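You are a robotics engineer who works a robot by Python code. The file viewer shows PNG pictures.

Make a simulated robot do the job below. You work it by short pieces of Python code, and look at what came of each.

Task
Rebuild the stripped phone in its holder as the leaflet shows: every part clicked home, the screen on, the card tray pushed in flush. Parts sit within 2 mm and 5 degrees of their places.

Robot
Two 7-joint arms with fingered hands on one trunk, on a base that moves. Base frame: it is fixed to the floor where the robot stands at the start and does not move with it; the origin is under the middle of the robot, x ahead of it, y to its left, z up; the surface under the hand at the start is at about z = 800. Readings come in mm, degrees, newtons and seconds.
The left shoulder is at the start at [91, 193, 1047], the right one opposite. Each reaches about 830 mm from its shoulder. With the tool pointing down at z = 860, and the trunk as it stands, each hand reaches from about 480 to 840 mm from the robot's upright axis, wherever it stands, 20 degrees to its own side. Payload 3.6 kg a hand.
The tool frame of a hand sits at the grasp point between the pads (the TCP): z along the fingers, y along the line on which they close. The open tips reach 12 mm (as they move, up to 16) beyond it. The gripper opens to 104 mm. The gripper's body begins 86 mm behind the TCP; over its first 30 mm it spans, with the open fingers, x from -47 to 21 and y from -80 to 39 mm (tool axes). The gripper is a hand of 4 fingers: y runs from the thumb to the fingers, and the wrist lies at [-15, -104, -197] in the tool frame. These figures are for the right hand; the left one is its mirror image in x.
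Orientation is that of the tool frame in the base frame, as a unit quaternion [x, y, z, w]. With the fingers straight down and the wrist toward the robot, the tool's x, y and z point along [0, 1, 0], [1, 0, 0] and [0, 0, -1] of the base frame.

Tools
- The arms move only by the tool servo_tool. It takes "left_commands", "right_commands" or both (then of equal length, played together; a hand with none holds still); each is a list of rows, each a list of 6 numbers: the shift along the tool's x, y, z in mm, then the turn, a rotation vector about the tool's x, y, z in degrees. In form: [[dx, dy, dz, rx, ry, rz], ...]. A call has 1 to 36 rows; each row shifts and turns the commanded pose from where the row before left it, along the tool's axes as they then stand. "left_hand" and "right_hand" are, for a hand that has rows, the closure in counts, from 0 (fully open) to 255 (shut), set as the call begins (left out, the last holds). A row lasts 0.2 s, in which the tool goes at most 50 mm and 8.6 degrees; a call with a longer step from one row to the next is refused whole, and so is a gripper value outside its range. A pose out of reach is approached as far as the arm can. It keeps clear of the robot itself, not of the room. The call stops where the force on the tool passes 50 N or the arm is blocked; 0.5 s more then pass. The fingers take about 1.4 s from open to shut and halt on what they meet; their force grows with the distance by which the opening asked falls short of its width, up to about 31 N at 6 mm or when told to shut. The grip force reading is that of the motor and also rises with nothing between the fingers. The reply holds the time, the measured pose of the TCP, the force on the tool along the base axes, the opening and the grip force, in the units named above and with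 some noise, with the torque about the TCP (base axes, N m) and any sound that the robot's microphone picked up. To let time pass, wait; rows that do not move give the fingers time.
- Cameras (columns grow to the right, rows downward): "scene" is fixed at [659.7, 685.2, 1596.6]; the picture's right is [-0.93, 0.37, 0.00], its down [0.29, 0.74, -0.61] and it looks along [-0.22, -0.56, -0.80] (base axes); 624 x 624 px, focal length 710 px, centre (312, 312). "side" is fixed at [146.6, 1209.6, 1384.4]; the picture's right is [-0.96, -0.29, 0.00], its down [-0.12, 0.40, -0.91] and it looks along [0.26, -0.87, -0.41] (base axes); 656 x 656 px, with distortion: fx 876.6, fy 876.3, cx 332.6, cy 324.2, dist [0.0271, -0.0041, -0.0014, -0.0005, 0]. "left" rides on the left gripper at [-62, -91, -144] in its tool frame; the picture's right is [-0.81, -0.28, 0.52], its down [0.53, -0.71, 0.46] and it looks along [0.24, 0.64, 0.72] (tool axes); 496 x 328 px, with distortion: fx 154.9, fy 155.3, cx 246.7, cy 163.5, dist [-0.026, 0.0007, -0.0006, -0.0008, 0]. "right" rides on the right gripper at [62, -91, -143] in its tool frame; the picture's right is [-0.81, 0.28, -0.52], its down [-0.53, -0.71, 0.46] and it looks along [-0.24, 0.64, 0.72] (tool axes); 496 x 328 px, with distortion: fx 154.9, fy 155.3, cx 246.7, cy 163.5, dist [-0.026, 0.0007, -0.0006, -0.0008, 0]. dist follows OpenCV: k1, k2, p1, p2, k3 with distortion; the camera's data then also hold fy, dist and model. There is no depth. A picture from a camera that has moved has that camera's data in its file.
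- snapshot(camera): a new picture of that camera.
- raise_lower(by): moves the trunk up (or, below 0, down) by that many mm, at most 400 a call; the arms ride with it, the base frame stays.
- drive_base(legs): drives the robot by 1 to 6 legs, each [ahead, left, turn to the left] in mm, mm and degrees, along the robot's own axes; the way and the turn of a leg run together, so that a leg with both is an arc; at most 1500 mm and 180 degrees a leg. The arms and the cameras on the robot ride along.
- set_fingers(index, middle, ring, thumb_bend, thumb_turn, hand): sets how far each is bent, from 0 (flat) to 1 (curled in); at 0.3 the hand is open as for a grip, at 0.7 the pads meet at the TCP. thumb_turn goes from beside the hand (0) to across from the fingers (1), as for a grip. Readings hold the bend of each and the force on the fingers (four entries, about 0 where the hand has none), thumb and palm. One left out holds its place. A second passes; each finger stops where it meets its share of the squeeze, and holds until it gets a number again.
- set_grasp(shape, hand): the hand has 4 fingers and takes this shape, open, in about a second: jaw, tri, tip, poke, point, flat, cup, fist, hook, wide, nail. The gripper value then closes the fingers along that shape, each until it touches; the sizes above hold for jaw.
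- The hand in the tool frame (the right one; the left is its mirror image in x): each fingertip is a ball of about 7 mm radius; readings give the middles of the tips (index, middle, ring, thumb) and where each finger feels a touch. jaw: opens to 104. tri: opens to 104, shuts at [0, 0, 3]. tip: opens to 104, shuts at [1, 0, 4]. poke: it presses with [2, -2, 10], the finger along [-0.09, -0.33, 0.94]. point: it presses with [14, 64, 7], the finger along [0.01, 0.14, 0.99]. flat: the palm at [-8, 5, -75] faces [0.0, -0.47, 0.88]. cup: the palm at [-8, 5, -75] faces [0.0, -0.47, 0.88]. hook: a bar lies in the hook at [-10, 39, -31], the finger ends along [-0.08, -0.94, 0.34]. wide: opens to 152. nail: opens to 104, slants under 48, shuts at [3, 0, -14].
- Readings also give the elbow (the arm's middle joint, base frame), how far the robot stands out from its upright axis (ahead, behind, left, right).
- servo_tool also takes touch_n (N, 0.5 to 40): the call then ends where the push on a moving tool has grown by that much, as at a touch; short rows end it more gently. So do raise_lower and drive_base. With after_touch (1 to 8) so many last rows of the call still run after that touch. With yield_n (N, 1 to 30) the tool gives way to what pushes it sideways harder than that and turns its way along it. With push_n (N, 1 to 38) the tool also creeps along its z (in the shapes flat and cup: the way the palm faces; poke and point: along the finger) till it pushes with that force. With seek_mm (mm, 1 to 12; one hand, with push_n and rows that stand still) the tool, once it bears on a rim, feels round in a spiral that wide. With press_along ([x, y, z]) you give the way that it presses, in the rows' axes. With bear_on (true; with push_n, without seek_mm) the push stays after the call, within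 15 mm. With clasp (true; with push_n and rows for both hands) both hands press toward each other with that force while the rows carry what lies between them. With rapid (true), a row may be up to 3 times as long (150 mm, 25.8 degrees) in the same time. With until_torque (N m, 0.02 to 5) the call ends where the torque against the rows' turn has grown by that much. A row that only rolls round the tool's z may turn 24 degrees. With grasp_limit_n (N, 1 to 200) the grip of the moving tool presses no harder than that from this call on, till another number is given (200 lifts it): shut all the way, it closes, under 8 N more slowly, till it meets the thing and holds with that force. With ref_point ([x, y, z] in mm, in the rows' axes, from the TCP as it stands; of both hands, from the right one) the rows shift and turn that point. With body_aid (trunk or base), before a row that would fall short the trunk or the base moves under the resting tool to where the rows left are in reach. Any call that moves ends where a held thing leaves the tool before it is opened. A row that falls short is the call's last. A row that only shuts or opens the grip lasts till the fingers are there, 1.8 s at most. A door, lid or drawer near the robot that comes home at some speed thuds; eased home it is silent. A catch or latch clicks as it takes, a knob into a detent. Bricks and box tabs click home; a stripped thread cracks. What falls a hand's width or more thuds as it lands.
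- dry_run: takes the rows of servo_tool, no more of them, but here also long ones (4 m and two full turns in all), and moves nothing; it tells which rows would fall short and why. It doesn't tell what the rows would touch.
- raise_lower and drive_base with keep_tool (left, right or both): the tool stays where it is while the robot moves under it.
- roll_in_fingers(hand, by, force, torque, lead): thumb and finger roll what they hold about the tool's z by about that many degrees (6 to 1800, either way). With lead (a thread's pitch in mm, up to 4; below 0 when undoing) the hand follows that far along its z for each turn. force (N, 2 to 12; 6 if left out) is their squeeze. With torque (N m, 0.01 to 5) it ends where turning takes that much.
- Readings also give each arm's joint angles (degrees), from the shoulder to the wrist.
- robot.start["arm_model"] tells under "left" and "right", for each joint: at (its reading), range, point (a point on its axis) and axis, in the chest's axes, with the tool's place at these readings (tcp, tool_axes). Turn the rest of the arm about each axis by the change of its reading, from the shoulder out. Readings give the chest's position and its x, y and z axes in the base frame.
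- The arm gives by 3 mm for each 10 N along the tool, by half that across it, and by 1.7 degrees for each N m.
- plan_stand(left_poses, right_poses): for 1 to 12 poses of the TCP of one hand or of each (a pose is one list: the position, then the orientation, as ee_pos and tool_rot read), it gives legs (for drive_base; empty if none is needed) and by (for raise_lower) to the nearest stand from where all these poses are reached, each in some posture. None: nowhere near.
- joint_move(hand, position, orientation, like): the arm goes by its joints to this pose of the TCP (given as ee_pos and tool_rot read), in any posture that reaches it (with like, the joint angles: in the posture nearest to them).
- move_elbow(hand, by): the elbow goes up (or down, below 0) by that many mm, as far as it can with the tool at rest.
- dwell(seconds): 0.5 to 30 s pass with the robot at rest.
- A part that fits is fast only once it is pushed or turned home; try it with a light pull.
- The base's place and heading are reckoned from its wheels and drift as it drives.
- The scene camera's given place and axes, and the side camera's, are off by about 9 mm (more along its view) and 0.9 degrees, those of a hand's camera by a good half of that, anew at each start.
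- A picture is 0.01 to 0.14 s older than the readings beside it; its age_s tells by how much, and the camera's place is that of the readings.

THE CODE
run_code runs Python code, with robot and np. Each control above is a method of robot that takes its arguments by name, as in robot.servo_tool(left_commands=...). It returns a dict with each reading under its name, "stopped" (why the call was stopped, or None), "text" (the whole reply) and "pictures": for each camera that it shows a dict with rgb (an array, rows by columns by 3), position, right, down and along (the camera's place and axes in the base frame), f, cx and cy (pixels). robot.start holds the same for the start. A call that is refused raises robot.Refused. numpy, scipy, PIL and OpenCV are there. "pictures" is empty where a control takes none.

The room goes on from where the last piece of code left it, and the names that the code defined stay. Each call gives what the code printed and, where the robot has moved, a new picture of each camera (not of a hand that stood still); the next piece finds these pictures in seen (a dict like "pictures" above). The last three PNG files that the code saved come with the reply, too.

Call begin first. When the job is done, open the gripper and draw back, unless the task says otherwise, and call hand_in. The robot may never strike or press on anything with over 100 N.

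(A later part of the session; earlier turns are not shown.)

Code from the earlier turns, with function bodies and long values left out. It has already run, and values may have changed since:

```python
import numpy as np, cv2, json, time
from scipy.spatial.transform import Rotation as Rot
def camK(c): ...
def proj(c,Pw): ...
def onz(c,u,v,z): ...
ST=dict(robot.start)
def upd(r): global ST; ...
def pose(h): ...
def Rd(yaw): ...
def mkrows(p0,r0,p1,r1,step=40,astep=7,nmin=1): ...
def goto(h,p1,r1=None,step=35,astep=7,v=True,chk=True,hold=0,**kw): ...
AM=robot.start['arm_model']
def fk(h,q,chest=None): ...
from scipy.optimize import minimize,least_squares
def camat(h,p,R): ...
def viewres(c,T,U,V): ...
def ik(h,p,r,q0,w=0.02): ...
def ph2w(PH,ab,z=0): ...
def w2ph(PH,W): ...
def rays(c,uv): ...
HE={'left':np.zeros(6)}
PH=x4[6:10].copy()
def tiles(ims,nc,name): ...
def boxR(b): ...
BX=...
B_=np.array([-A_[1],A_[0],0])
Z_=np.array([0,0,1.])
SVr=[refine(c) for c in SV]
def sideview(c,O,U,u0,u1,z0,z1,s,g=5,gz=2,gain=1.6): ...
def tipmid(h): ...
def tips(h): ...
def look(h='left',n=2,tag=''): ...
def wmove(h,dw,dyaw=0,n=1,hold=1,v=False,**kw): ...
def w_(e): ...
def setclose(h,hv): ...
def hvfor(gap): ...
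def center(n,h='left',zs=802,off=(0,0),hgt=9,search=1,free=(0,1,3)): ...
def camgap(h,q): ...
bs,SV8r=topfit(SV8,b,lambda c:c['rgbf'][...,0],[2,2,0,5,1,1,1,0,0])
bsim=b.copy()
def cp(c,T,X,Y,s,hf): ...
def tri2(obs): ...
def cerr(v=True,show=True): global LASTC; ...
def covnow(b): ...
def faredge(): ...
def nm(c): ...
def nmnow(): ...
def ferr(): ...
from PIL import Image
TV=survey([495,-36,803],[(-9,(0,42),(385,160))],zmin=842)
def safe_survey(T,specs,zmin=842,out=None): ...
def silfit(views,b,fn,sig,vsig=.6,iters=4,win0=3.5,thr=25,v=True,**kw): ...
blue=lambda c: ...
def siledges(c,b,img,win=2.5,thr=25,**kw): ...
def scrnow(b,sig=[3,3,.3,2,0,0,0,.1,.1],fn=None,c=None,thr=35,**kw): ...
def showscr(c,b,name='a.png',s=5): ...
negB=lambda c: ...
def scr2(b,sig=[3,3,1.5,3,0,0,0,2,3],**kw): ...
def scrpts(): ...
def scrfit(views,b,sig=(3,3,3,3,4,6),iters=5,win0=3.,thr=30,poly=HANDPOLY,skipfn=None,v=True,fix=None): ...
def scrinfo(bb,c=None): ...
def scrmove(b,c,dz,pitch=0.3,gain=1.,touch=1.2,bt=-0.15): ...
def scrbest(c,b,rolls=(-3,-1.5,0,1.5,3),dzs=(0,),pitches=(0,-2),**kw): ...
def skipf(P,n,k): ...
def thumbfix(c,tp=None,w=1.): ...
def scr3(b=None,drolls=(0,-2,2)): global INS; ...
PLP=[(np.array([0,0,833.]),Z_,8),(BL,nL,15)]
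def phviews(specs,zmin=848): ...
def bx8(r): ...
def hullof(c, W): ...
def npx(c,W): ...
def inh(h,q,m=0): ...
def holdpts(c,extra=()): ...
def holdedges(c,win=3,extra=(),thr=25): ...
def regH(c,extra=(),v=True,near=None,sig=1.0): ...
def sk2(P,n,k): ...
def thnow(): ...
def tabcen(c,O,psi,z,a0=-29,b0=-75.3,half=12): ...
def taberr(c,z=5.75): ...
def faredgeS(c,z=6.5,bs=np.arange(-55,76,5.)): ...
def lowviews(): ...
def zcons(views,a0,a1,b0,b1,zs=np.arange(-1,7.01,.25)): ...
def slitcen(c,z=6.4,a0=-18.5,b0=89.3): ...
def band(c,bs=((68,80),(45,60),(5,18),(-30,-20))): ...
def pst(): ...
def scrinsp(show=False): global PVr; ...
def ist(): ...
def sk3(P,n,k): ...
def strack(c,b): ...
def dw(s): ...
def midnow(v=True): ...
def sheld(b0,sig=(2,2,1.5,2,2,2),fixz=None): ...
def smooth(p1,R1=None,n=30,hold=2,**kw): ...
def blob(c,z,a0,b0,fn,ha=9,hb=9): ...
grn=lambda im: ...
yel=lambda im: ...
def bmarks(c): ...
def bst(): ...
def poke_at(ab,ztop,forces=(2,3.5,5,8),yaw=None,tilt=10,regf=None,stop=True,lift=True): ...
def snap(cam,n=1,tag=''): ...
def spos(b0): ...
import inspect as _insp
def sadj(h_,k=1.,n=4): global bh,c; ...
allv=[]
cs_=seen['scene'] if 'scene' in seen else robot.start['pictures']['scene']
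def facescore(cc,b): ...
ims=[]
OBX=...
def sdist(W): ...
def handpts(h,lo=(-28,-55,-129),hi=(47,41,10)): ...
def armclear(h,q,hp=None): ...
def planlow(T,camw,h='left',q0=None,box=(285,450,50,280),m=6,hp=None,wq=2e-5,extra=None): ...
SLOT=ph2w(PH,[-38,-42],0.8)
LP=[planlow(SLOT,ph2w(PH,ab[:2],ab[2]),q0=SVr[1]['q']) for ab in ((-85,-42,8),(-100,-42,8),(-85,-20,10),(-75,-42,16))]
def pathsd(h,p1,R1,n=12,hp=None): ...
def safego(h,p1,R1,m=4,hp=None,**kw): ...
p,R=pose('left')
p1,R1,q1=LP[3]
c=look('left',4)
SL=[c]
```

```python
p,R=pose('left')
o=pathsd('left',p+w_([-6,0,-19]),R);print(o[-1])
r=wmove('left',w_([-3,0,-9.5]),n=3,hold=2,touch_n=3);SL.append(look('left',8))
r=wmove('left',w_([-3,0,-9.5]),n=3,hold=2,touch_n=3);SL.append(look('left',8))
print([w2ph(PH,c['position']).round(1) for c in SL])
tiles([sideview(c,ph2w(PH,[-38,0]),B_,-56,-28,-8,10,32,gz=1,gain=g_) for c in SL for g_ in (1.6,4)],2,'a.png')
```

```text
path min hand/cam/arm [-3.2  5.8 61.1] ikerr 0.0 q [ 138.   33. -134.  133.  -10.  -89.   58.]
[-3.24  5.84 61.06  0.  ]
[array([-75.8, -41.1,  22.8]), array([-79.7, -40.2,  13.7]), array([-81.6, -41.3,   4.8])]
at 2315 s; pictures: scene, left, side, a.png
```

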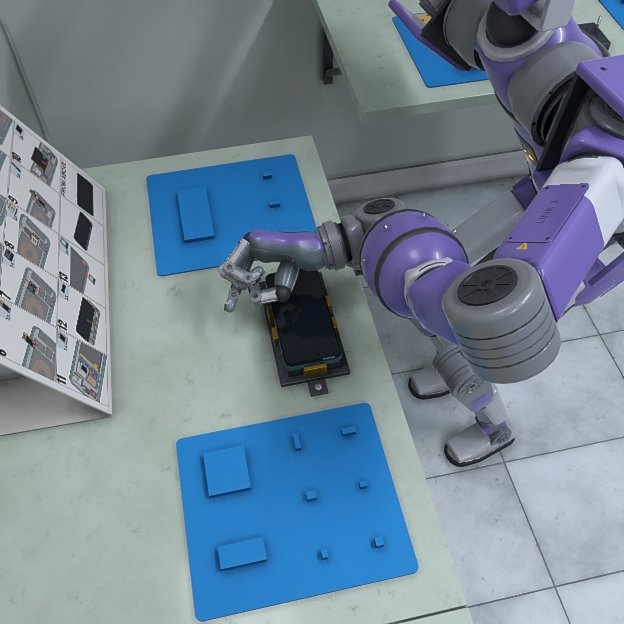

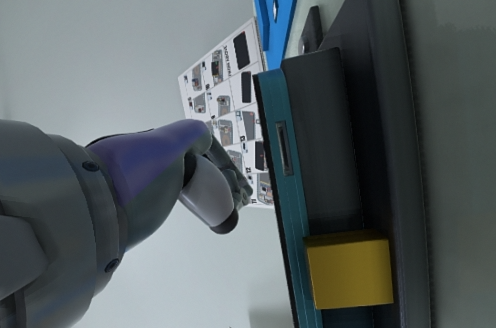

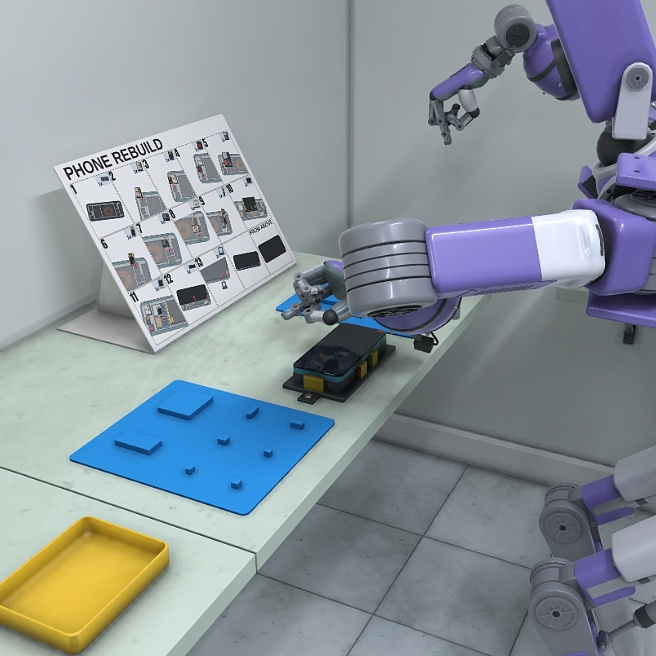

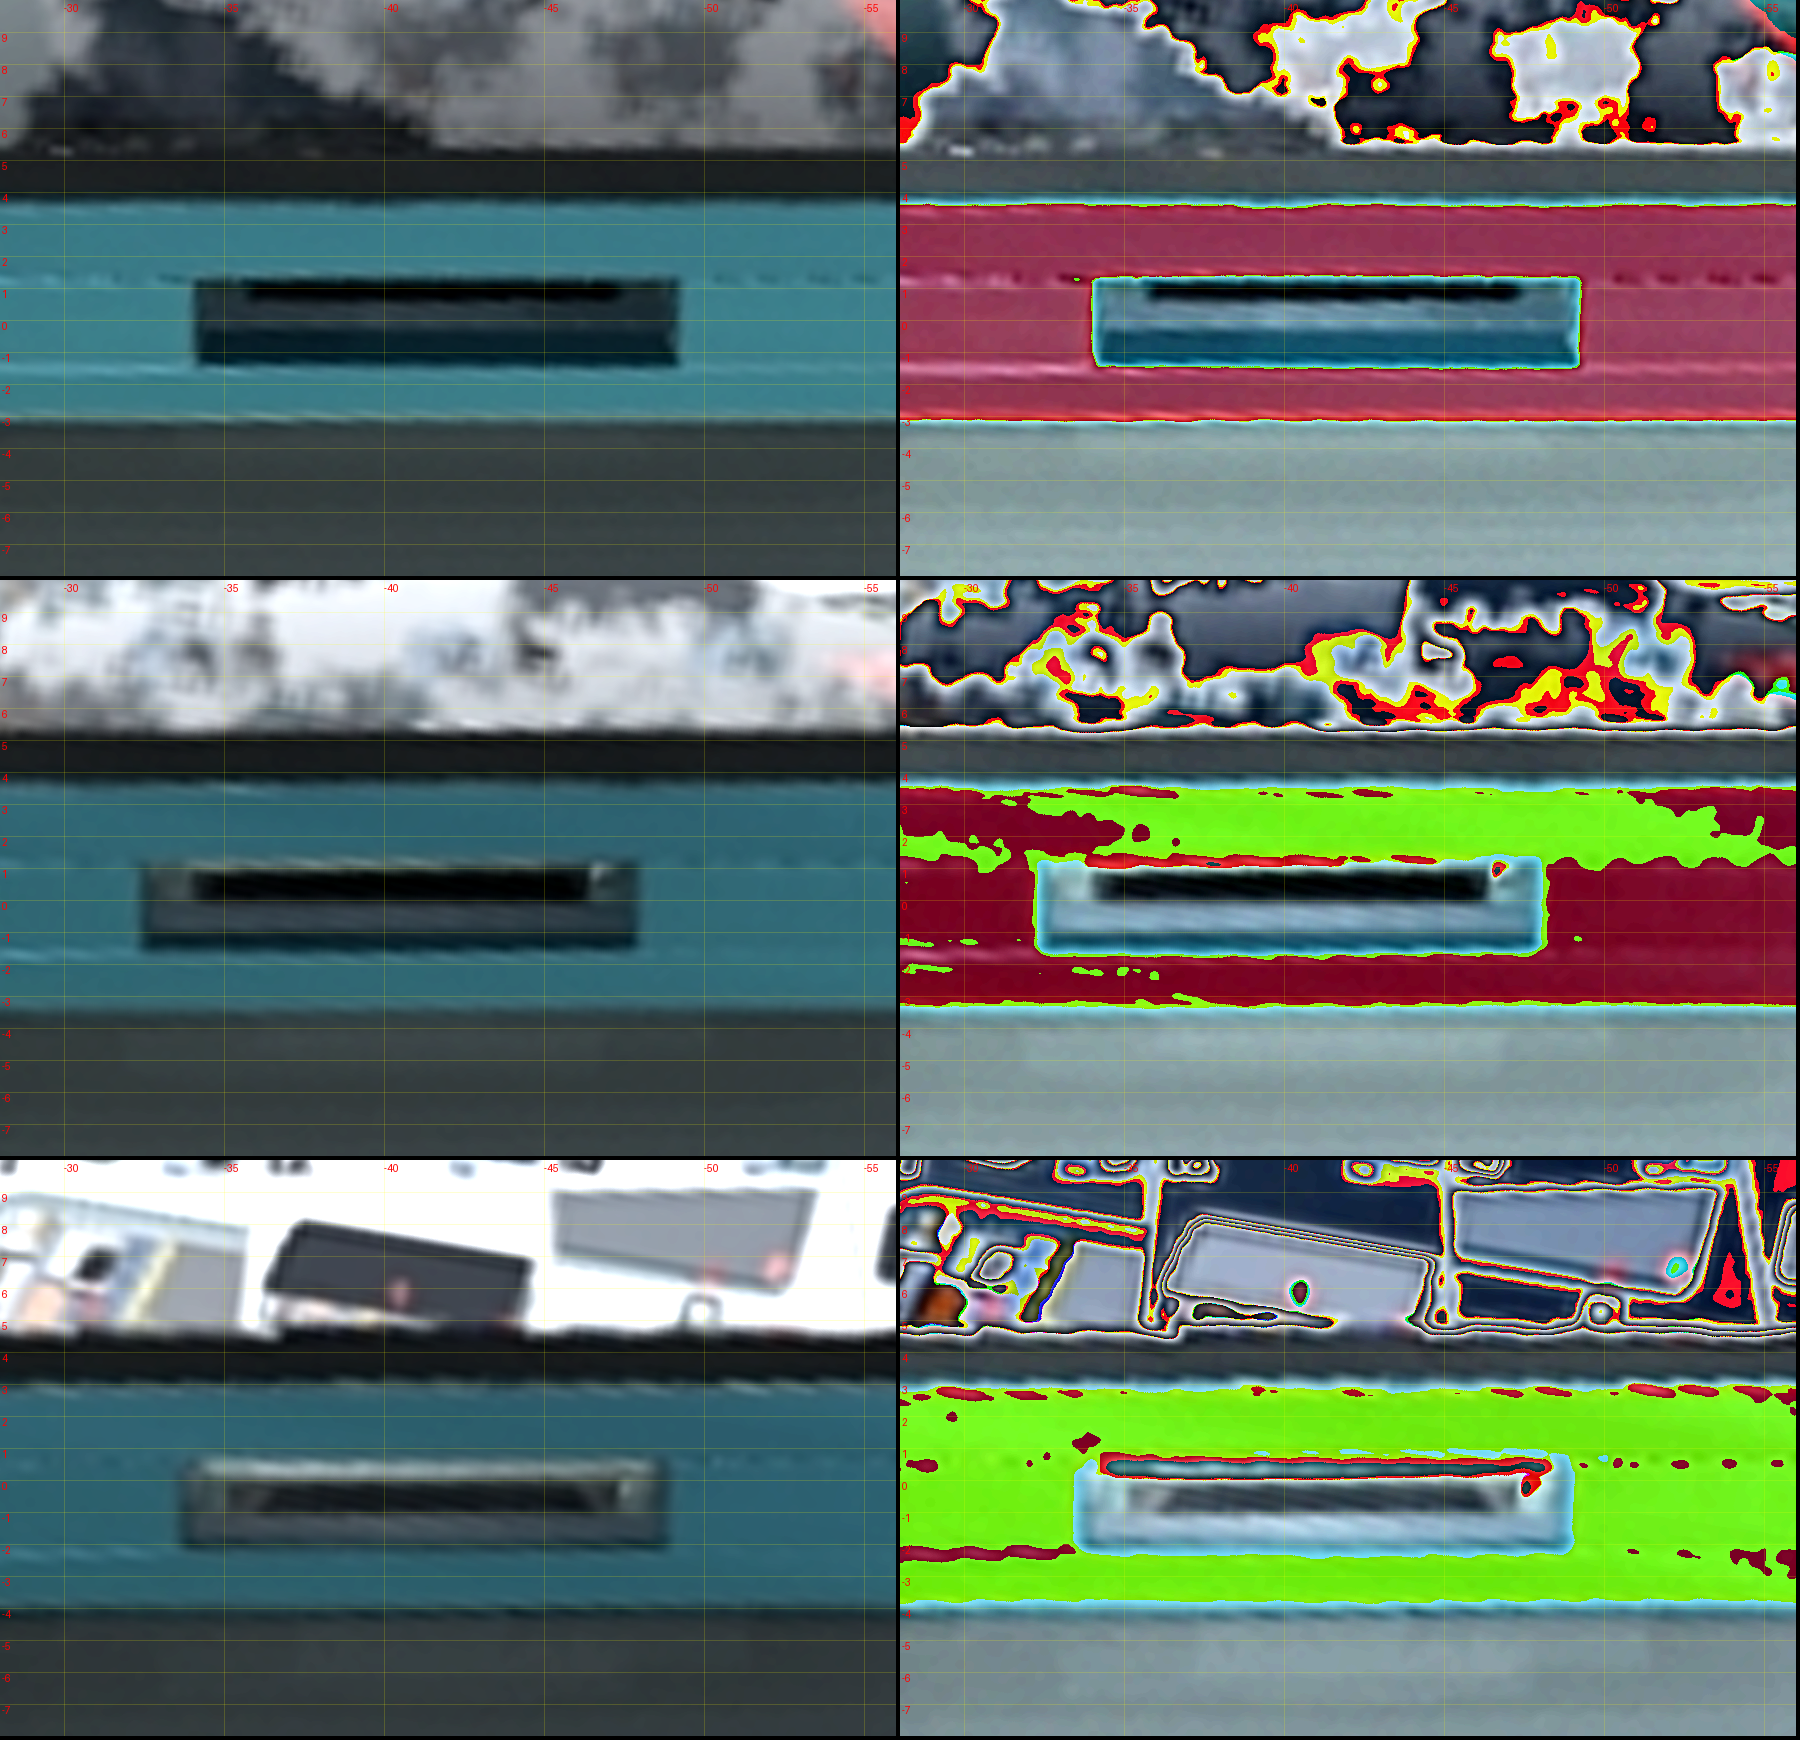

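```python
r=wmove('left',w_([0,0,60]),n=4,hold=1)
cR=snap('right',4,'');print(cR.keys(),cR['position'])
Image.fromarray(cR['rgb']).resize((1488,984),Image.BICUBIC).save('a.png')
print(HE)
import time
```

```text
dict_keys(['position', 'right', 'down', 'along', 'f', 'cx', 'cy', 'fy', 'dist', 'model', 'age_s', 'rgb', 'rgbf', 'cam', 'tag', 'sd', 'id', 'tp', 'tr']) [ 340.9 -359.2 1151.2]
{'left': array([ 3.29,  1.3 , -0.9 , -0.1 , -0.19,  0.11]), 'right': array([-4.19, -2.31,  2.2 , -0.12,  0.85, -0.32])}
at 2316 s; pictures: scene, left, side, a.png
```

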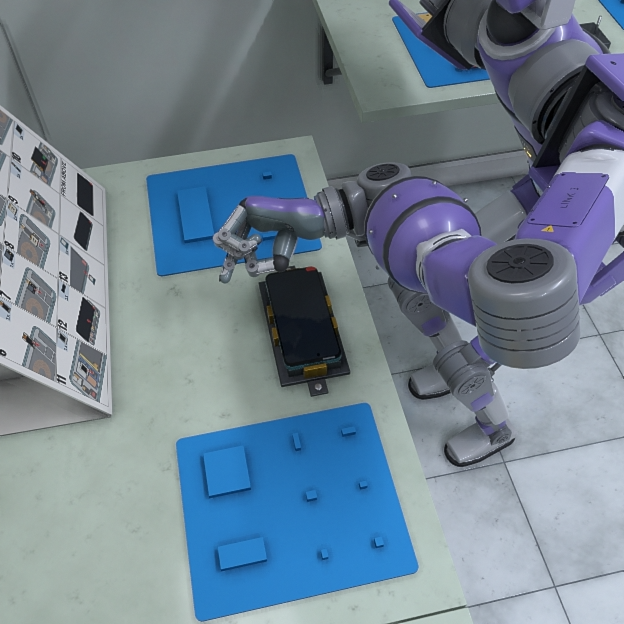

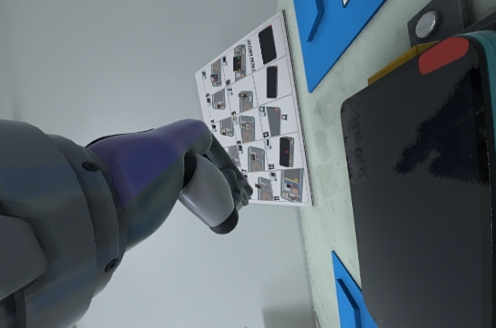

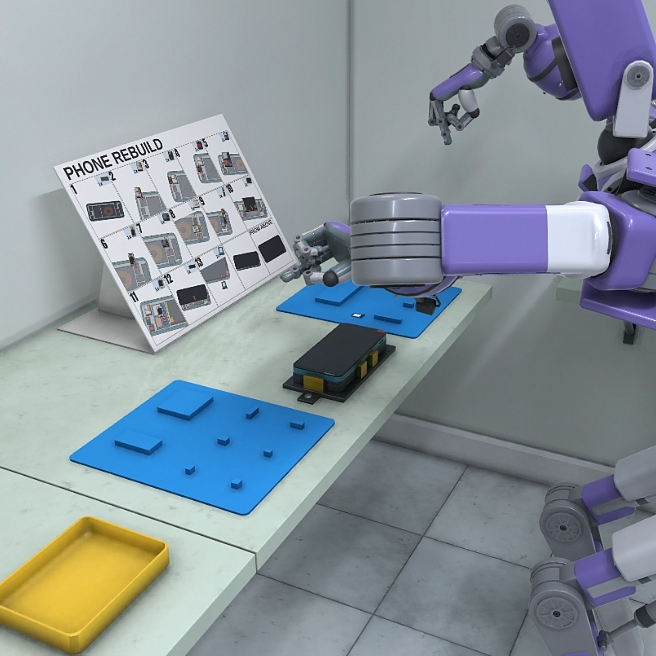

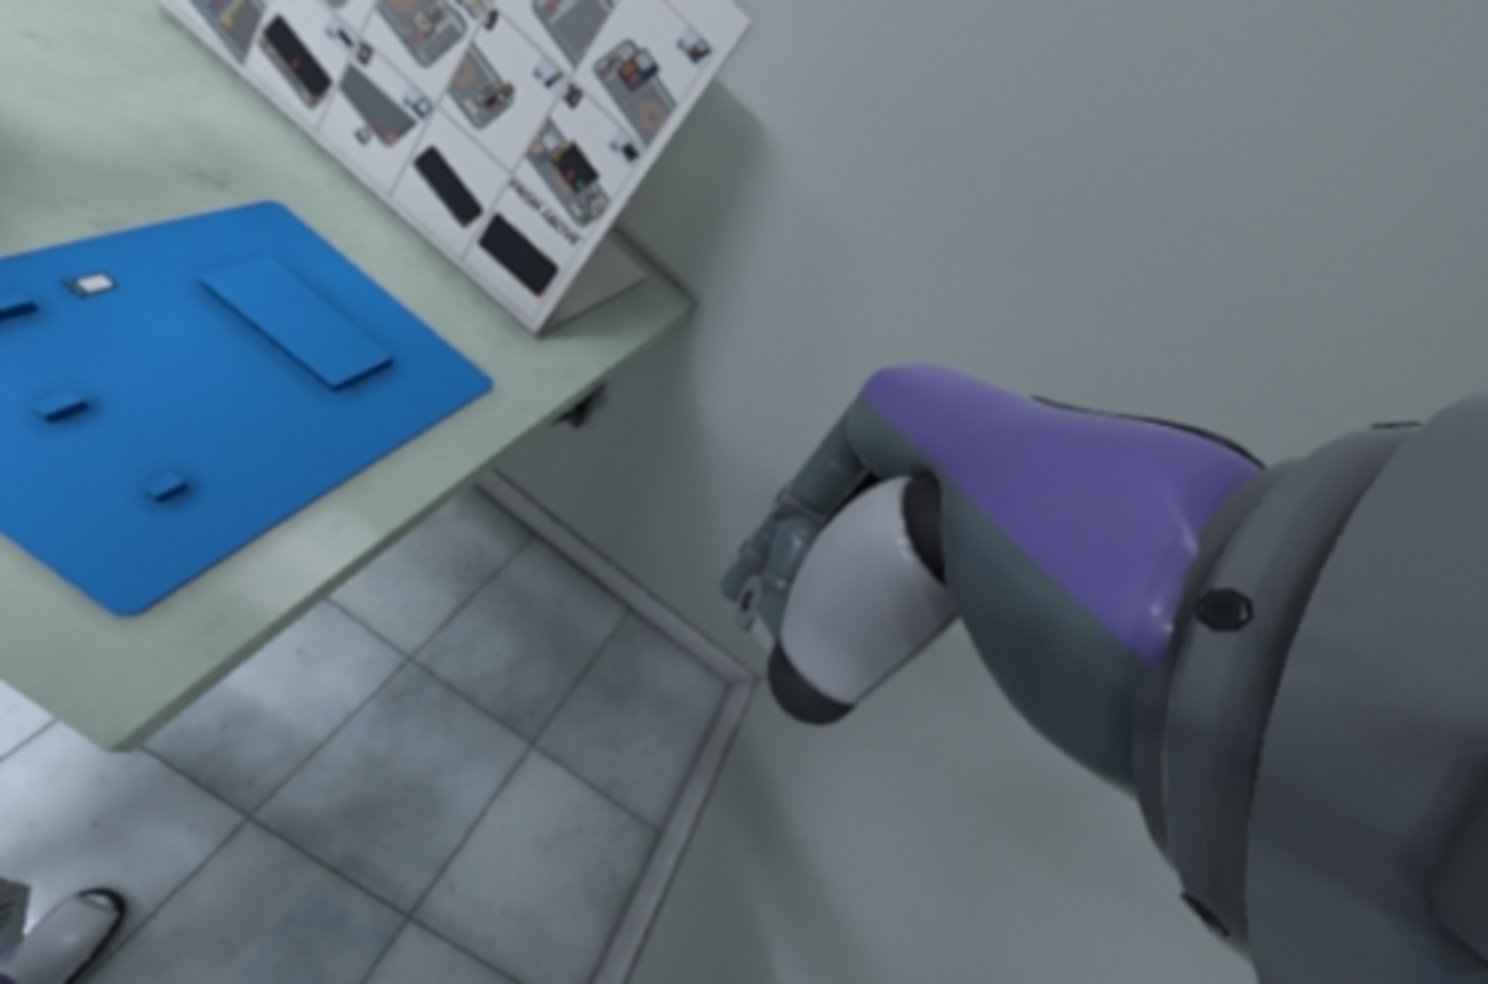

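```python
HOLDBOX=[(np.array([-84,-108,0.]),np.array([-5,30,130.])),(np.array([-135,10,110.]),np.array([20,130,260.]))]
OBX0=list(OBX)
def handpts2(h):
    g=handpts('left',lo=(-28,-52,-129),hi=(47,41,-10))
    ax=np.array([15,-104,-197.]),np.array([13,-35,-120.]);d=(ax[1]-ax[0]);d/=np.linalg.norm(d);e1=np.cross(d,[1,0,0]);e1/=np.linalg.norm(e1);e2=np.cross(d,e1)
    ring=np.array([ax[0]+(ax[1]-ax[0])*s+40*(np.cos(t)*e1+np.sin(t)*e2) for s in (.33,.66) for t in np.arange(8)*np.pi/4])
    return np.vstack([g,ring])*([1,1,1] if h=='left' else [-1,1,1])
CAMR=18
def armclear(h,q,hp=None):
    hp=handpts(h) if hp is None else hp
    p,R,J=fk(h,q);c=camat(h,p,R)
    pts=np.vstack([hp@R.T+p,c['position'],J[5],J[4],J[3],(J[4]+J[5])/2,(J[3]+J[4])/2]);rad=np.r_[np.zeros(len(hp)),CAMR,55,70,75,70,70]
    return sdist(pts)-rad,p,R,c,J
OBX=OBX0+HOLDBOX
HPr=handpts2('right')
print(AM['right']['range'],ST['right_joint angles'])
OB=[]
for cam in ((-75,-90,-3),(-90,-80,-3),(-65,-110,0),(-100,-60,-4),(-85,-110,0)):
    for q0 in ([120,44,-112,133,-14,-83,38],[120,44,-60,120,60,-60,0]):
        print(cam,end=' ');OB.append(planlow(SLOT,ph2w(PH,cam[:2],cam[2]),h='right',q0=q0,box=(30,215,30,298),hp=HPr,m=5))
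```

```text
[[-66.0, 170.0], [-23.0, 147.0], [-147.0, 147.0], [2.0, 144.0], [-164.0, 164.0], [-115.0, 115.0], [-172.0, 172.0]] [167.1, 95.0, -97.7, 114.8, 88.4, -87.4, 19.5]
(-75, -90, -3) cost 8.31 tcp [ 106. -112.   28.] cam [ -72. -129.    2.] uv [60. 36.] cl 3.4 q [ 107.   34. -110.  124.  -41.  -82.   92.] wrist [342. -70. 862.] elb [ 348. -345.  954.] gap 95.0
(-75, -90, -3) cost 8.59 tcp [ 105. -112.   28.] cam [ -73. -130.    4.] uv [64. 38.] cl 3.7 q [ 96.  36. -97. 124. -42. -75.  81.] wrist [342. -69. 867.] elb [ 322. -355.  913.] gap 95.0
(-90, -80, -3) cost 5.1 tcp [  72. -123.   33.] cam [-106. -101.   13.] uv [ 81. 151.] cl 4.0 q [ 107.   25. -116.  126.  -42. -107.  102.] wrist [298. -36. 851.] elb [ 365. -302.  943.] gap 95.0
(-90, -80, -3) cost 13.93 tcp [ 100. -129.   26.] cam [ -79. -129.    8.] uv [45. 35.] cl 3.0 q [ 95.  36. -97. 126. -41. -82.  80.] wrist [329. -65. 870.] elb [ 321. -352.  908.] gap 95.0
(-65, -110, 0) cost 2.26 tcp [113. -98.  27.] cam [ -63. -130.    4.] uv [49. 39.] cl 4.2 q [ 107.   35. -109.  121.  -42.  -74.   96.] wrist [359. -76. 862.] elb [ 346. -349.  956.] gap 95.0
(-65, -110, 0) cost 2.38 tcp [ 111. -103.   28.] cam [ -66. -130.    3.] uv [53. 36.] cl 4.3 q [ 98.  37. -99. 122. -44. -71.  87.] wrist [353. -74. 862.] elb [ 326. -356.  921.] gap 95.0
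(-100, -60, -4) cost 18.09 tcp [  68. -150.   18.] cam [-104.  -99.   37.] uv [ 54. 107.] cl 2.3 q [  90.   27.  -90.  131.  -30. -107.   71.] wrist [296. -20. 905.] elb [ 330. -306.  880.] gap 95.0
(-100, -60, -4) cost 10.01 tcp [  71. -129.   29.] cam [-106.  -93.   24.] uv [ 72. 159.] cl 3.7 q [  99.   26. -105.  127.  -40. -107.   93.] wrist [294. -23. 867.] elb [ 350. -303.  911.] gap 95.0
(-85, -110, 0) cost 2.69 tcp [ 102. -126.   26.] cam [ -78. -130.    7.] uv [45. 36.] cl 4.2 q [ 100.   36. -103.  126.  -40.  -83.   85.] wrist [332. -67. 868.] elb [ 333. -351.  928.] gap 95.0
(-85, -110, 0) cost 36.09 tcp [70.  1. 98.] cam [ -51. -131.   71.] uv [ 21. 281.] cl 1.4 q [ 84.  32. -65. 113. -24. -10.  71.] wrist [430. -79. 919.] elb [ 307. -337.  873.] gap 95.0
at 2316 s; pictures: none, as the robot has not moved
```

```python
OBX=list(OBX0)
from scipy.ndimage import gaussian_filter
GT=dict(L=18.0,W=12.2,t=1.0,lw=14.7,lh=2.4,lt=1.3,c0=4.3,c1=16.3,cw=8.6,r=1.4)
def prism(poly,z0,z1,labs):
    poly=np.array(poly,float);n=len(poly);F=[(labs[0],np.c_[poly,np.full(n,z1)],np.array([0,0,1.])),(labs[1],np.c_[poly,np.full(n,z0)],np.array([0,0,-1.]))]
    for i in range(n):
        a,b_=poly[i],poly[(i+1)%n];d=b_-a;nn=np.array([d[1],-d[0],0]);nn/=np.linalg.norm(nn)
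        F.append((labs[2] if abs(nn[1])>.6 else labs[3] if nn[0]>0 else labs[4],np.array([[*a,z0],[*b_,z0],[*b_,z1],[*a,z1]]),nn))
    return F
def trayfaces(g):
    L,W,r=g['L'],g['W']/2,g['r'];th=np.radians([0,30,60,90])
    pl=[(g['lt'],-W)]+[(L-r+r*np.sin(t),-W+r-r*np.cos(t)) for t in th]+[(L-r+r*np.cos(t),W-r+r*np.sin(t)) for t in th]+[(g['lt'],W)]
    plate=prism(pl,-g['t']/2,g['t']/2,('top','bot','side','nose','top'))
    w=g['cw']/2;plate.append(('card',np.array([[g['c0'],-w,g['t']/2-.1],[g['c1'],-w,g['t']/2-.1],[g['c1'],w,g['t']/2-.1],[g['c0'],w,g['t']/2-.1]]),np.array([0,0,1.])))
    w=g['lw']/2;lip=prism([(0,-w),(g['lt'],-w),(g['lt'],w),(0,w)],-g['lh']/2,g['lh']/2,('ltop','bot','lend','lin','lout'))
    return plate,lip
def TR_(x): return Rot.from_euler('ZYX',x[3:6],degrees=True)
SS=8
def rast(c,faces,roi,sig):
    u0,v0,w,h=roi;lab=np.zeros((h*SS,w*SS),np.uint8);names=['bg']
    for nm_,W in faces:
        if nm_ not in names: names.append(nm_)
        uv=proj(c,W)
        if np.isnan(uv).any(): continue
        cv2.fillPoly(lab,[np.round((((uv-[u0,v0])+.5)*SS-.5)*16).astype(np.int32)],names.index(nm_),cv2.LINE_8,4)
    out={}
    for i,nm_ in enumerate(names):
        m=cv2.GaussianBlur((lab==i).astype(np.float32),(0,0),max(sig*SS,.5))
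        out[nm_]=cv2.resize(m,(w,h),interpolation=cv2.INTER_AREA)
    return out
def trayvis(c,x,g):
    R=TR_(x);o=R.inv().apply(c['position']-x[:3]);plate,lip=trayfaces(g)
    return [(l,R.apply(Pn)+x[:3]) for l,Pn,n in (lip+plate if o[0]>g['lt'] else plate+lip) if (o-Pn[0])@n>0]
def trayroi(c,x,g,m=4):
    uv=proj(c,np.vstack([f[1] for f in trayvis(c,x,g)]));lo=np.maximum(np.floor(uv.min(0))-m,0).astype(int);hi=np.minimum(np.ceil(uv.max(0))+m,[495,327]).astype(int)
    return (lo[0],lo[1],hi[0]-lo[0]+1,hi[1]-lo[1]+1)
def occmask(c,roi,pad=1.0):
    u0,v0,w,h=roi;uu,vv=np.meshgrid(np.arange(u0,u0+w),np.arange(v0,v0+h));uv=np.c_[uu.ravel(),vv.ravel()].astype(float)
    K,d,R,t=camK(c);wv=rays(c,uv)@R;wv/=np.linalg.norm(wv,axis=1)[:,None];ok=np.ones(len(uv),bool)
    for a,r in c.get('occ',[]):
        v=a-c['position'];ok&=np.linalg.norm(v-(wv@v)[:,None]*wv,axis=1)>r+pad
    return ok.reshape(h,w)
SIGC={'left':.35,'right':.85}
def photo(c,faces,roi,mask,ret=False,prior=None):
    M=rast(c,faces,roi,SIGC[c['cam']]);u0,v0,w,h=roi;im=c['rgbf'][v0:v0+h,u0:u0+w].astype(float);ks=list(M)
    yy,xx=np.mgrid[-1:1:h*1j,-1:1:w*1j]
    X=np.stack([M[k] for k in ks]+[M['bg']*xx,M['bg']*yy],-1);A=X[mask]
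    p0=np.array([(prior or {}).get(k,[40,70,80]) for k in ks]+[[0,0,0]]*2,float)
    col=p0+np.linalg.solve(A.T@A+np.eye(A.shape[1])*.15,A.T@(im[mask]-A@p0))
    if ret: return X@col,im,dict(zip(ks,col.round()))
    return (A@col-im[mask]).ravel()
def numlsq(f,y0,steps,iters=6,fs=6.,npri=0):
    y=np.array(y0,float);steps=np.array(steps,float);r=f(y)
    def cost(r): d=r[:len(r)-npri];return (2*fs*fs*(np.sqrt(1+(d/fs)**2)-1)).sum()+(r[len(r)-npri:]**2).sum()
    for it in range(iters):
        J=np.stack([(f(y+np.eye(len(y))[i]*steps[i])-f(y-np.eye(len(y))[i]*steps[i]))/(2*steps[i]) for i in range(len(y))],1)
        wt=1/np.sqrt(1+(r/fs)**2);wt[len(r)-npri:]=1;H=J.T@(J*wt[:,None]);d=-np.linalg.solve(H+1e-6*np.eye(len(y)),J.T@(r*wt))
        best=min([(cost(rr),k,rr) for k,rr in ((k,f(y+d*k)) for k in (.5,1,2))],key=lambda z:z[0])
        if best[0]>=cost(r): break
        y=y+d*best[1];r=best[2]
        if np.abs(d*best[1]/steps).max()<.1: break
    return y,r,H
def showfit(c,faces,roi,mask,s=8,gain=1.5):
    a,b_,col=photo(c,faces,roi,mask,True);a=a*np.where(mask,1,.4)[...,None]
    return cv2.resize(np.clip(np.hstack([b_,a])*gain,0,255).astype(np.uint8),None,fx=s,fy=s,interpolation=cv2.INTER_CUBIC)
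x0=np.array([495-8.3*.99,-36+8.3*.14+.4,803.2,-9,2.3,0]);XS=[];ims=[]
t0=time.time()
for c in TV[1:4]:
    roi=trayroi(c,x0,GT,7);mk=np.ones(roi[:1:-1],bool)
    f=lambda y:photo(c,trayvis(c,x0+np.r_[y[0],y[1],0,y[2],0,0],GT),roi,mk)
    y,r,H=numlsq(f,[0,0,0],[.15,.15,.6],8);x=x0+np.r_[y[0],y[1],0,y[2],0,0];XS.append(x);print(x,np.std(r).round(1),time.time()-t0)
    ims.append(showfit(c,trayvis(c,x,GT),roi,mk,6))
tiles(ims,1,'a.png')
```

```text
[487.12 -35.14 803.2   -8.31   2.3    0.  ] 7.4 0.8478429317474365
[487.15 -34.35 803.2   -8.5    2.3    0.  ] 9.6 1.5553646087646484
[486.48 -33.54 803.2   -9.88   2.3    0.  ] 12.7 2.609677791595459
at 2316 s; pictures: a.png
```

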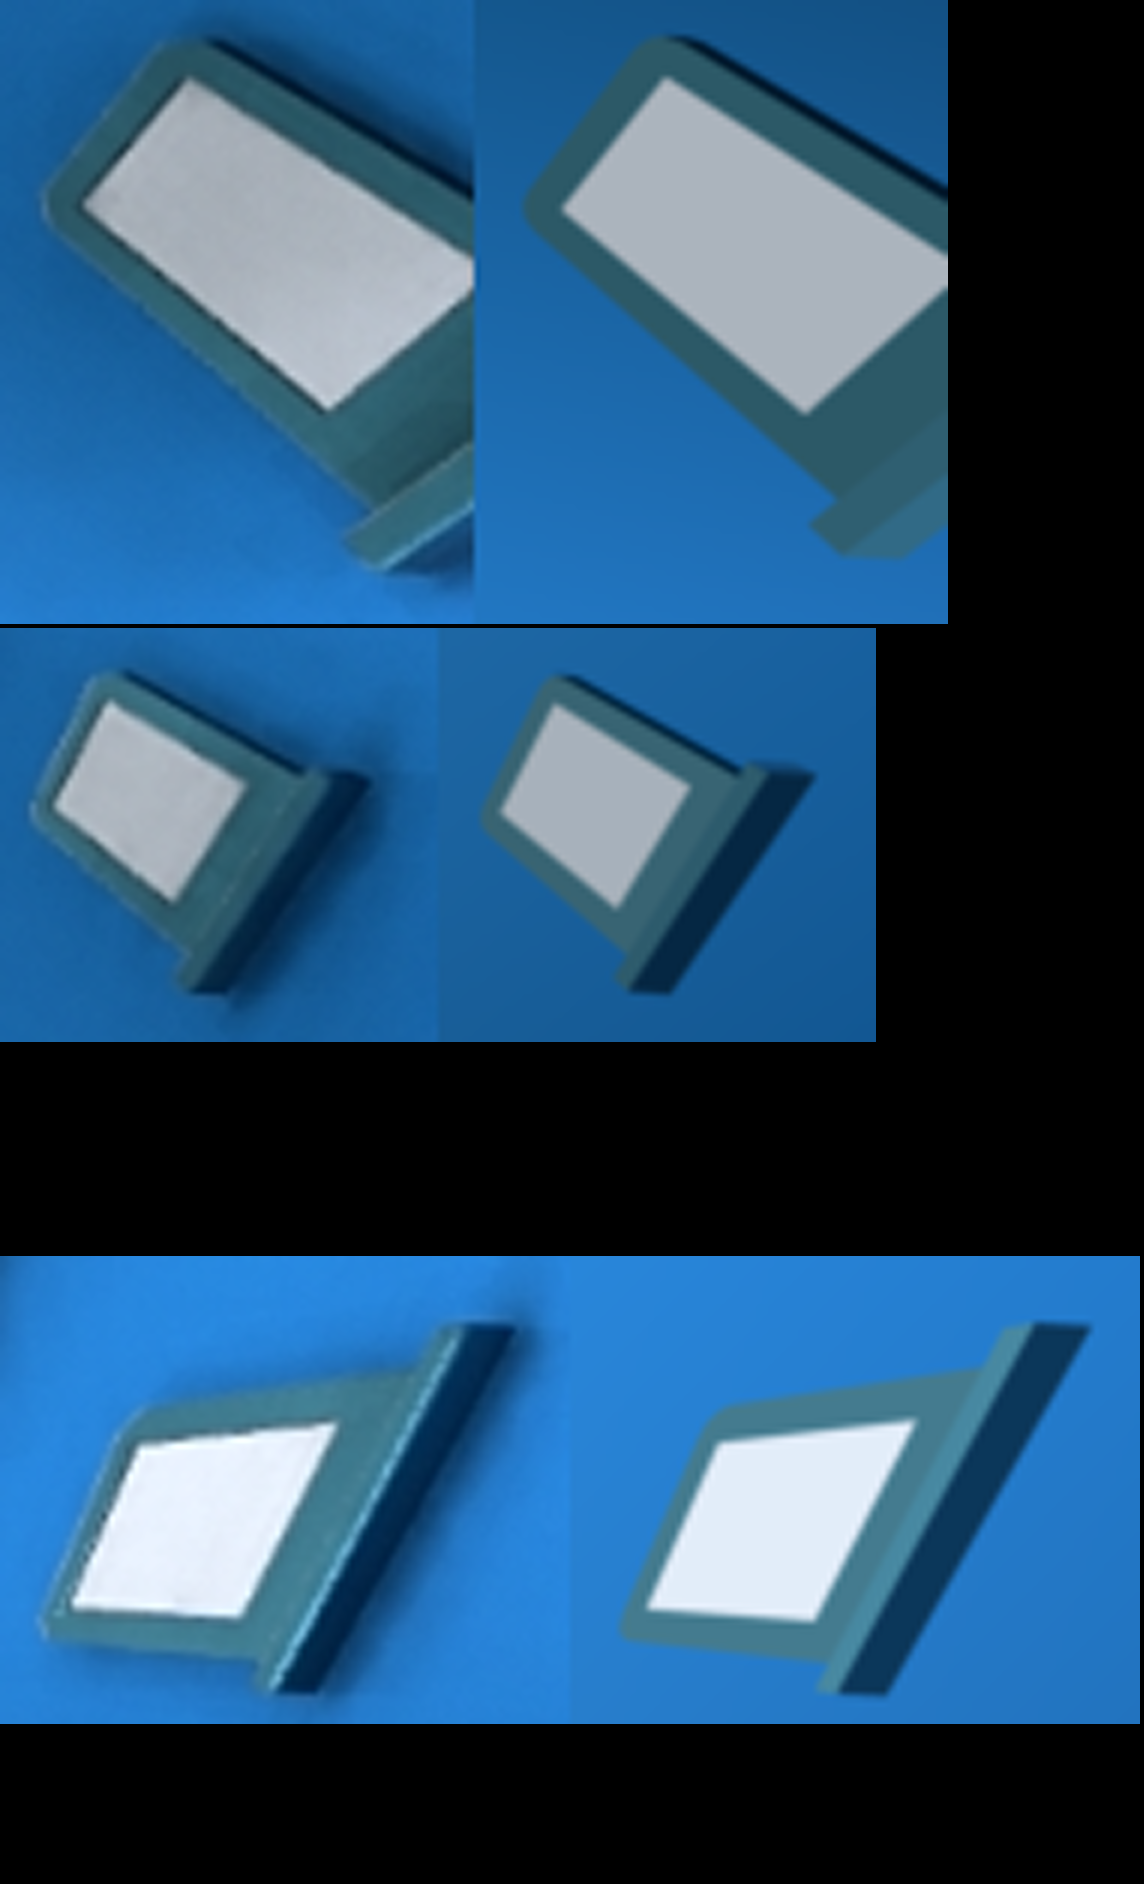

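```python
keys=list(GT);V3=TV[1:4];ROI=[trayroi(c,x,GT,5) for c,x in zip(V3,XS)];MK=[np.ones(r[:1:-1],bool) for r in ROI]
def f(y):
    g={k:GT[k]+y[i] for i,k in enumerate(keys)};n=len(keys);out=[]
    for j,c in enumerate(V3):
        d=y[n+1+4*j:n+5+4*j];out.append(photo(c,trayvis(c,XS[j]+np.r_[d,y[n],0],g),ROI[j],MK[j]))
    return np.concatenate(out+[y[n+3::4]*60,y[:n]*8])
t0=time.time()
y,r,H=numlsq(f,np.zeros(len(keys)+13),[.1]*len(keys)+[.6]+[.1,.1,.2,.4]*3,5,npri=3+len(keys))
GT2={k:round(GT[k]+y[i],2) for i,k in enumerate(keys)};print(GT2,'pitch',2.3+y[len(keys)],y[len(keys)+1:].reshape(3,4),time.time()-t0)
```

```text
{'L': np.float64(18.51), 'W': np.float64(12.21), 't': np.float64(1.57), 'lw': np.float64(14.72), 'lh': np.float64(2.89), 'lt': np.float64(1.48), 'c0': np.float64(4.92), 'c1': np.float64(16.72), 'cw': np.float64(8.37), 'r': np.float64(1.97)} pitch 0.5256094128828963 [[-0.77  0.06 -0.12 -0.86]
 [-0.61 -0.08  0.13 -0.9 ]
 [-0.08 -0.03 -0.58  0.24]] 11.858918190002441
at 2316 s; pictures: none, as the robot has not moved
```

```python
GT.update(L=18.3,t=1.1,lh=2.6,lt=1.4,c0=4.7,c1=16.55,cw=8.45,r=1.8)
XT=np.array([486.6,-34.4,803.3,-9,2.4,0])
p,R=pose('left');print(p,ST['left_joint angles'])
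safego('left',np.array([540,100,930.]),Rd(-60)*Rot.from_euler('y',30,degrees=True))
safego('left',np.array([495,-10,890.]),Rd(-99))
r=upd(robot.set_grasp(shape='nail',hand='left'));setclose('left',hvfor(26));print(tips('left'),ST['left_joint angles'],ST['chest position'])
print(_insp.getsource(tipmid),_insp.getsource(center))
```

```text
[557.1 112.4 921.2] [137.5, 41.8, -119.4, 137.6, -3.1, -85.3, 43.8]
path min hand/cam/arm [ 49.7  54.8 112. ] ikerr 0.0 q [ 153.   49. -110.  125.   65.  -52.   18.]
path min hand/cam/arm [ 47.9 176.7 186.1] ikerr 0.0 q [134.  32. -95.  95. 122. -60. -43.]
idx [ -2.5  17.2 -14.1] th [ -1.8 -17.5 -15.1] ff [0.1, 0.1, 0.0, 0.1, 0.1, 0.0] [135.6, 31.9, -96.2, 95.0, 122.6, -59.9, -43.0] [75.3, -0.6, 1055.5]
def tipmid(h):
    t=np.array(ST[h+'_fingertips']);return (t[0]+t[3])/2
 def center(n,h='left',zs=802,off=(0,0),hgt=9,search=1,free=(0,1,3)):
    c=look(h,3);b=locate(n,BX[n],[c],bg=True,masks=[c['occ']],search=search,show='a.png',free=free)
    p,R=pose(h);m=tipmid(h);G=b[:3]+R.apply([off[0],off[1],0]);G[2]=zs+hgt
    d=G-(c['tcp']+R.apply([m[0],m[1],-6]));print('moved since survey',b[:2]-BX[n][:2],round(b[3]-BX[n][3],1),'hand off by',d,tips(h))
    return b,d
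at 2323 s; pictures: scene, left, side
```

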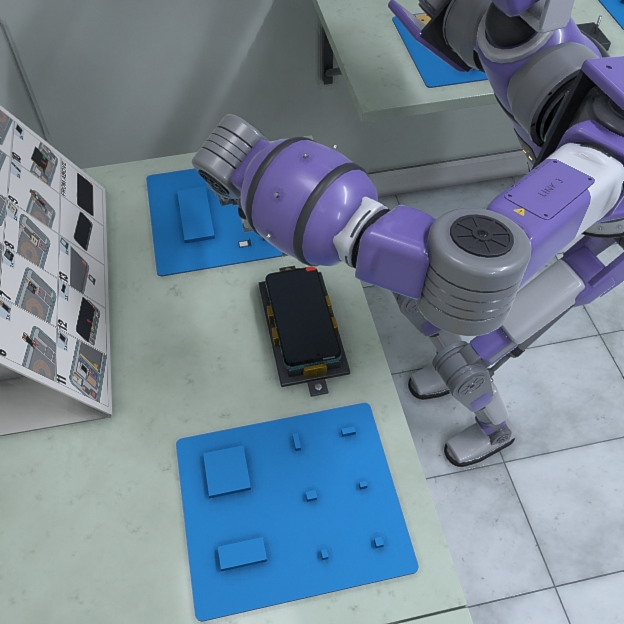

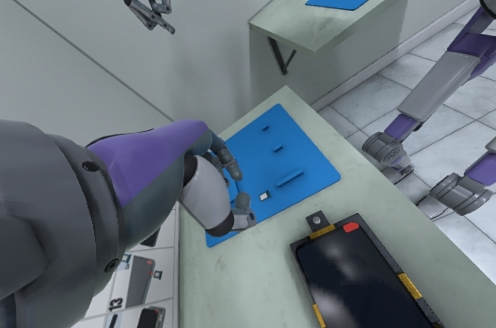

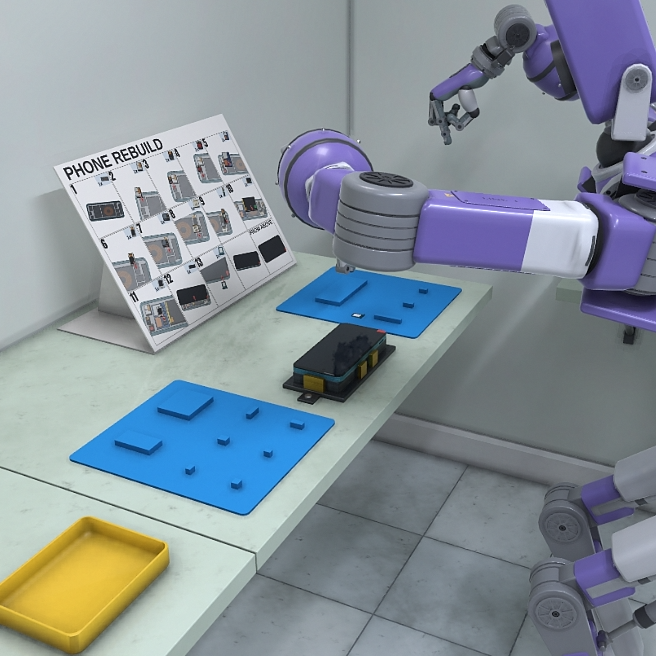

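```python
tq=w2ph(PH,XT[:3]);print(tq)
sh_=tq-np.array([-55,-42,0.]);OBX=OBX0+[(lo+sh_,hi+sh_) for lo,hi in HOLDBOX]
TTc=XT[:3]+w_([3,0,2])
OB2=[]
for cam in ((-60,-40,24),(-70,-20,26),(-45,-70,24),(-85,-50,20)):
    for q0 in (OB[4][2],):
        print(cam,end=' ');OB2.append(planlow(TTc,XT[:3]+w_(cam),h='right',q0=q0,box=(30,215,30,298),hp=HPr,m=6))
```

```text
[  44.5  -157.59  -22.37]
(-60, -40, 24) cost 2670.25 tcp [112. -95.  21.] cam [ -66. -119.    3.] uv [277. 295.] cl -35.6 q [ 104.   34. -105.  121.  -40.  -76.   93.] wrist [355. -64. 860.] elb [ 345. -343.  937.] gap 95.0
(-70, -20, 26) cost 2650.03 tcp [113. -95.  21.] cam [ -65. -117.    2.] uv [278. 296.] cl -36.0 q [ 105.   33. -105.  121.  -40.  -77.   92.] wrist [355. -62. 860.] elb [ 347. -341.  938.] gap 95.0
(-45, -70, 24) cost 2706.93 tcp [112. -95.  21.] cam [ -66. -120.    3.] uv [277. 295.] cl -35.6 q [ 104.   34. -105.  121.  -40.  -75.   93.] wrist [355. -65. 860.] elb [ 345. -344.  936.] gap 95.0
(-85, -50, 20) cost 2669.27 tcp [112. -95.  21.] cam [ -66. -119.    3.] uv [277. 295.] cl -35.6 q [ 104.   34. -105.  121.  -40.  -76.   93.] wrist [355. -64. 860.] elb [ 345. -343.  937.] gap 95.0
at 2323 s; pictures: none, as the robot has not moved
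```

```python
qs,e=ik('right',OB[4][0]+w_(sh_)+[0,0,30],OB[4][1],OB[4][2]);print(qs.round(),e)
OB2=[]
for cam in ((-60,-40,24),(-70,-20,26),(-45,-70,24),(-85,-50,20)):
    print(cam,end=' ');OB2.append(planlow(TTc,XT[:3]+w_(cam),h='right',q0=qs,box=(30,215,30,298),hp=HPr,m=6))
```

```text
[ 114.   53. -109.  111.  -51.  -50.  115.] 0.010183100436430741
(-60, -40, 24) cost 19.14 tcp [ 182. -196.   30.] cam [   8. -244.   30.] uv [ 29. 211.] cl 3.8 q [ 111.   55. -105.  114.  -51.  -45.  127.] wrist [ 424. -207.  872.] elb [ 284. -434.  985.] gap 95.0
(-70, -20, 26) cost 2.83 tcp [ 125. -272.   33.] cam [ -34. -188.   22.] uv [ 32. 209.] cl 5.4 q [  97.   45. -100.  129.  -40. -107.   96.] wrist [ 330. -110.  863.] elb [ 303. -391.  925.] gap 95.0
(-45, -70, 24) cost 6.48 tcp [ 185. -192.   31.] cam [  12. -247.   26.] uv [ 26. 192.] cl 4.7 q [ 111.   55. -105.  113.  -55.  -43.  128.] wrist [ 431. -210.  872.] elb [ 285. -433.  985.] gap 95.0
(-85, -50, 20) cost 0.46 tcp [ 115. -284.   43.] cam [ -45. -209.    5.] uv [ 36. 110.] cl 5.8 q [  96.   48. -100.  132.  -46. -103.   80.] wrist [ 318. -124.  863.] elb [ 290. -405.  925.] gap 95.0
at 2323 s; pictures: none, as the robot has not moved
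```

```python
pO,RO,qO=OB2[3]
r=upd(robot.set_grasp(shape='fist',hand='right'))
o=pathsd('right',pO+[0,-20,80],RO,hp=HPr)
p0,r0=pose('right');rows=mkrows(p0,r0,pO+[0,-20,80],RO,35,7);print(len(rows));print(robot.dry_run(right_commands=rows)['text'])
```

```text
path min hand/cam/arm [40.4 39.5 83.8] ikerr 33.77 q [ 143.   42. -136.  142.  -18. -115.  102.]
10
right hand would fall short: row 5, 6, 7, 8, 9, 10 (row 5: joint 4 at its end (1 is at the shoulder); short by 17.0 mm and 5.0 degrees; another posture of the arm reaches the last pose; with body_aid the robot looks for a place from which the rows are in reach)
right fingertips at the last pose, as now bent (base frame): [[488.0, -164.0, 964.0], [488.0, -180.0, 965.0], [475.0, -193.0, 971.0], [536.0, -161.0, 969.0]]
at 2325 s; pictures: scene, side
```

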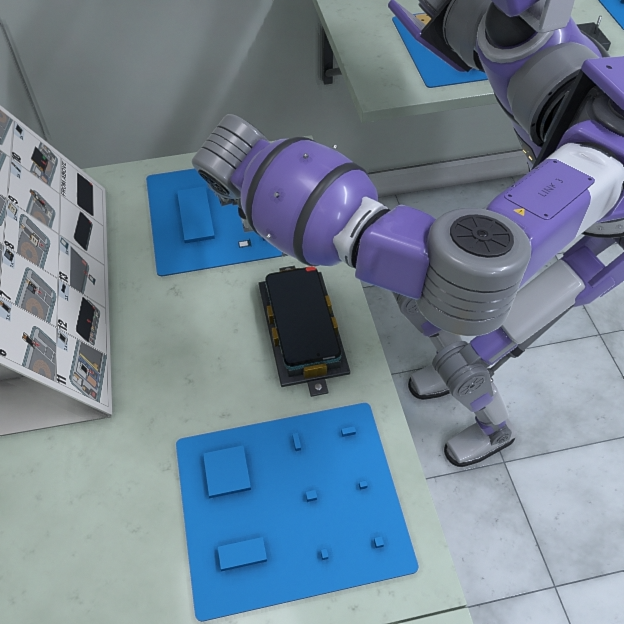

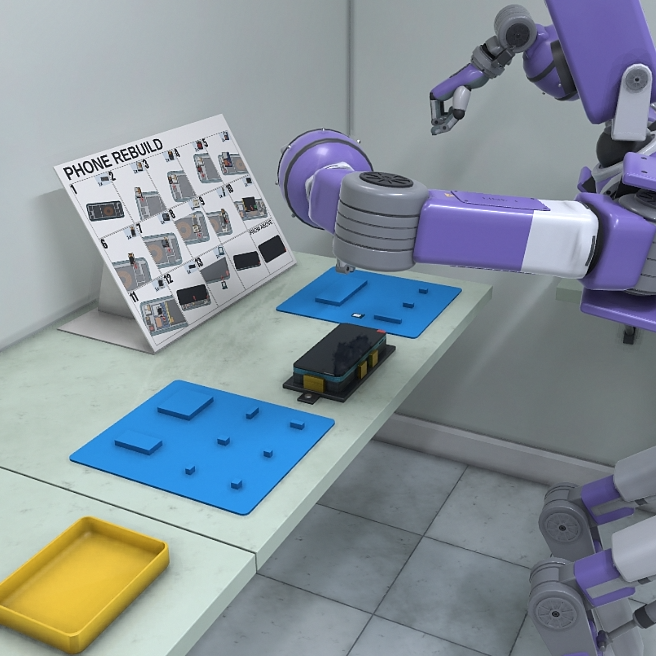

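```python
def multirows(h,poses,step=35,astep=7):
    p0,r0=pose(h);rows=[]
    for p1,r1 in poses: rows+=mkrows(p0,r0,np.array(p1,float),r1,step,astep);p0,r0=np.array(p1,float),r1
    return rows
def multisd(h,poses,hp=None,n=8):
    p0,r0=pose(h);q=np.array(ST[h+'_joint angles'])
    for p1,R1 in poses:
        dr=(r0.inv()*R1).as_rotvec();out=[]
        for s in np.linspace(0,1,n):
            q,e=ik(h,p0+(p1-p0)*s,r0*Rot.from_rotvec(dr*s),q);cl=armclear(h,q,hp)[0];out.append([cl[:-6].min(),cl[-6],cl[-5:].min(),e])
        out=np.array(out);print('  min hand/cam/arm',out.min(0)[:3].round(1),'ikerr',out[:,3].max().round(2),'q',q.round());p0,r0=p1,R1
p0,r0=pose('right');Rm=r0*Rot.from_rotvec((r0.inv()*RO).as_rotvec()*.55)
WP=[(np.array([560,-330,920.]),Rm),(pO+[50,-50,50],RO),(pO+[10,-15,25],RO),(pO,RO)]
multisd('right',WP,HPr);rows=multirows('right',WP);print(len(rows),robot.dry_run(right_commands=rows)['text'])
```

```text
min hand/cam/arm [ 92.9 135.  170.4] ikerr 0.01 q [ 147.   83. -117.  133.   15.  -59.   74.]
  min hand/cam/arm [50.   9.3 48.4] ikerr 0.0 q [ 127.   53. -121.  130.  -29.  -98.   95.]
  min hand/cam/arm [19.5  6.9 30.8] ikerr 0.0 q [ 121.   46. -122.  134.  -33. -110.   93.]
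  min hand/cam/arm [4.9 6.  5.8] ikerr 0.0 q [ 117.   42. -123.  132.  -35. -115.   93.]
14 every row is in reach
right fingertips at the last pose, as now bent (base frame): [[489.0, -144.0, 884.0], [488.0, -160.0, 885.0], [475.0, -172.0, 891.0], [536.0, -141.0, 888.0]]
at 2325 s; pictures: scene, side
```

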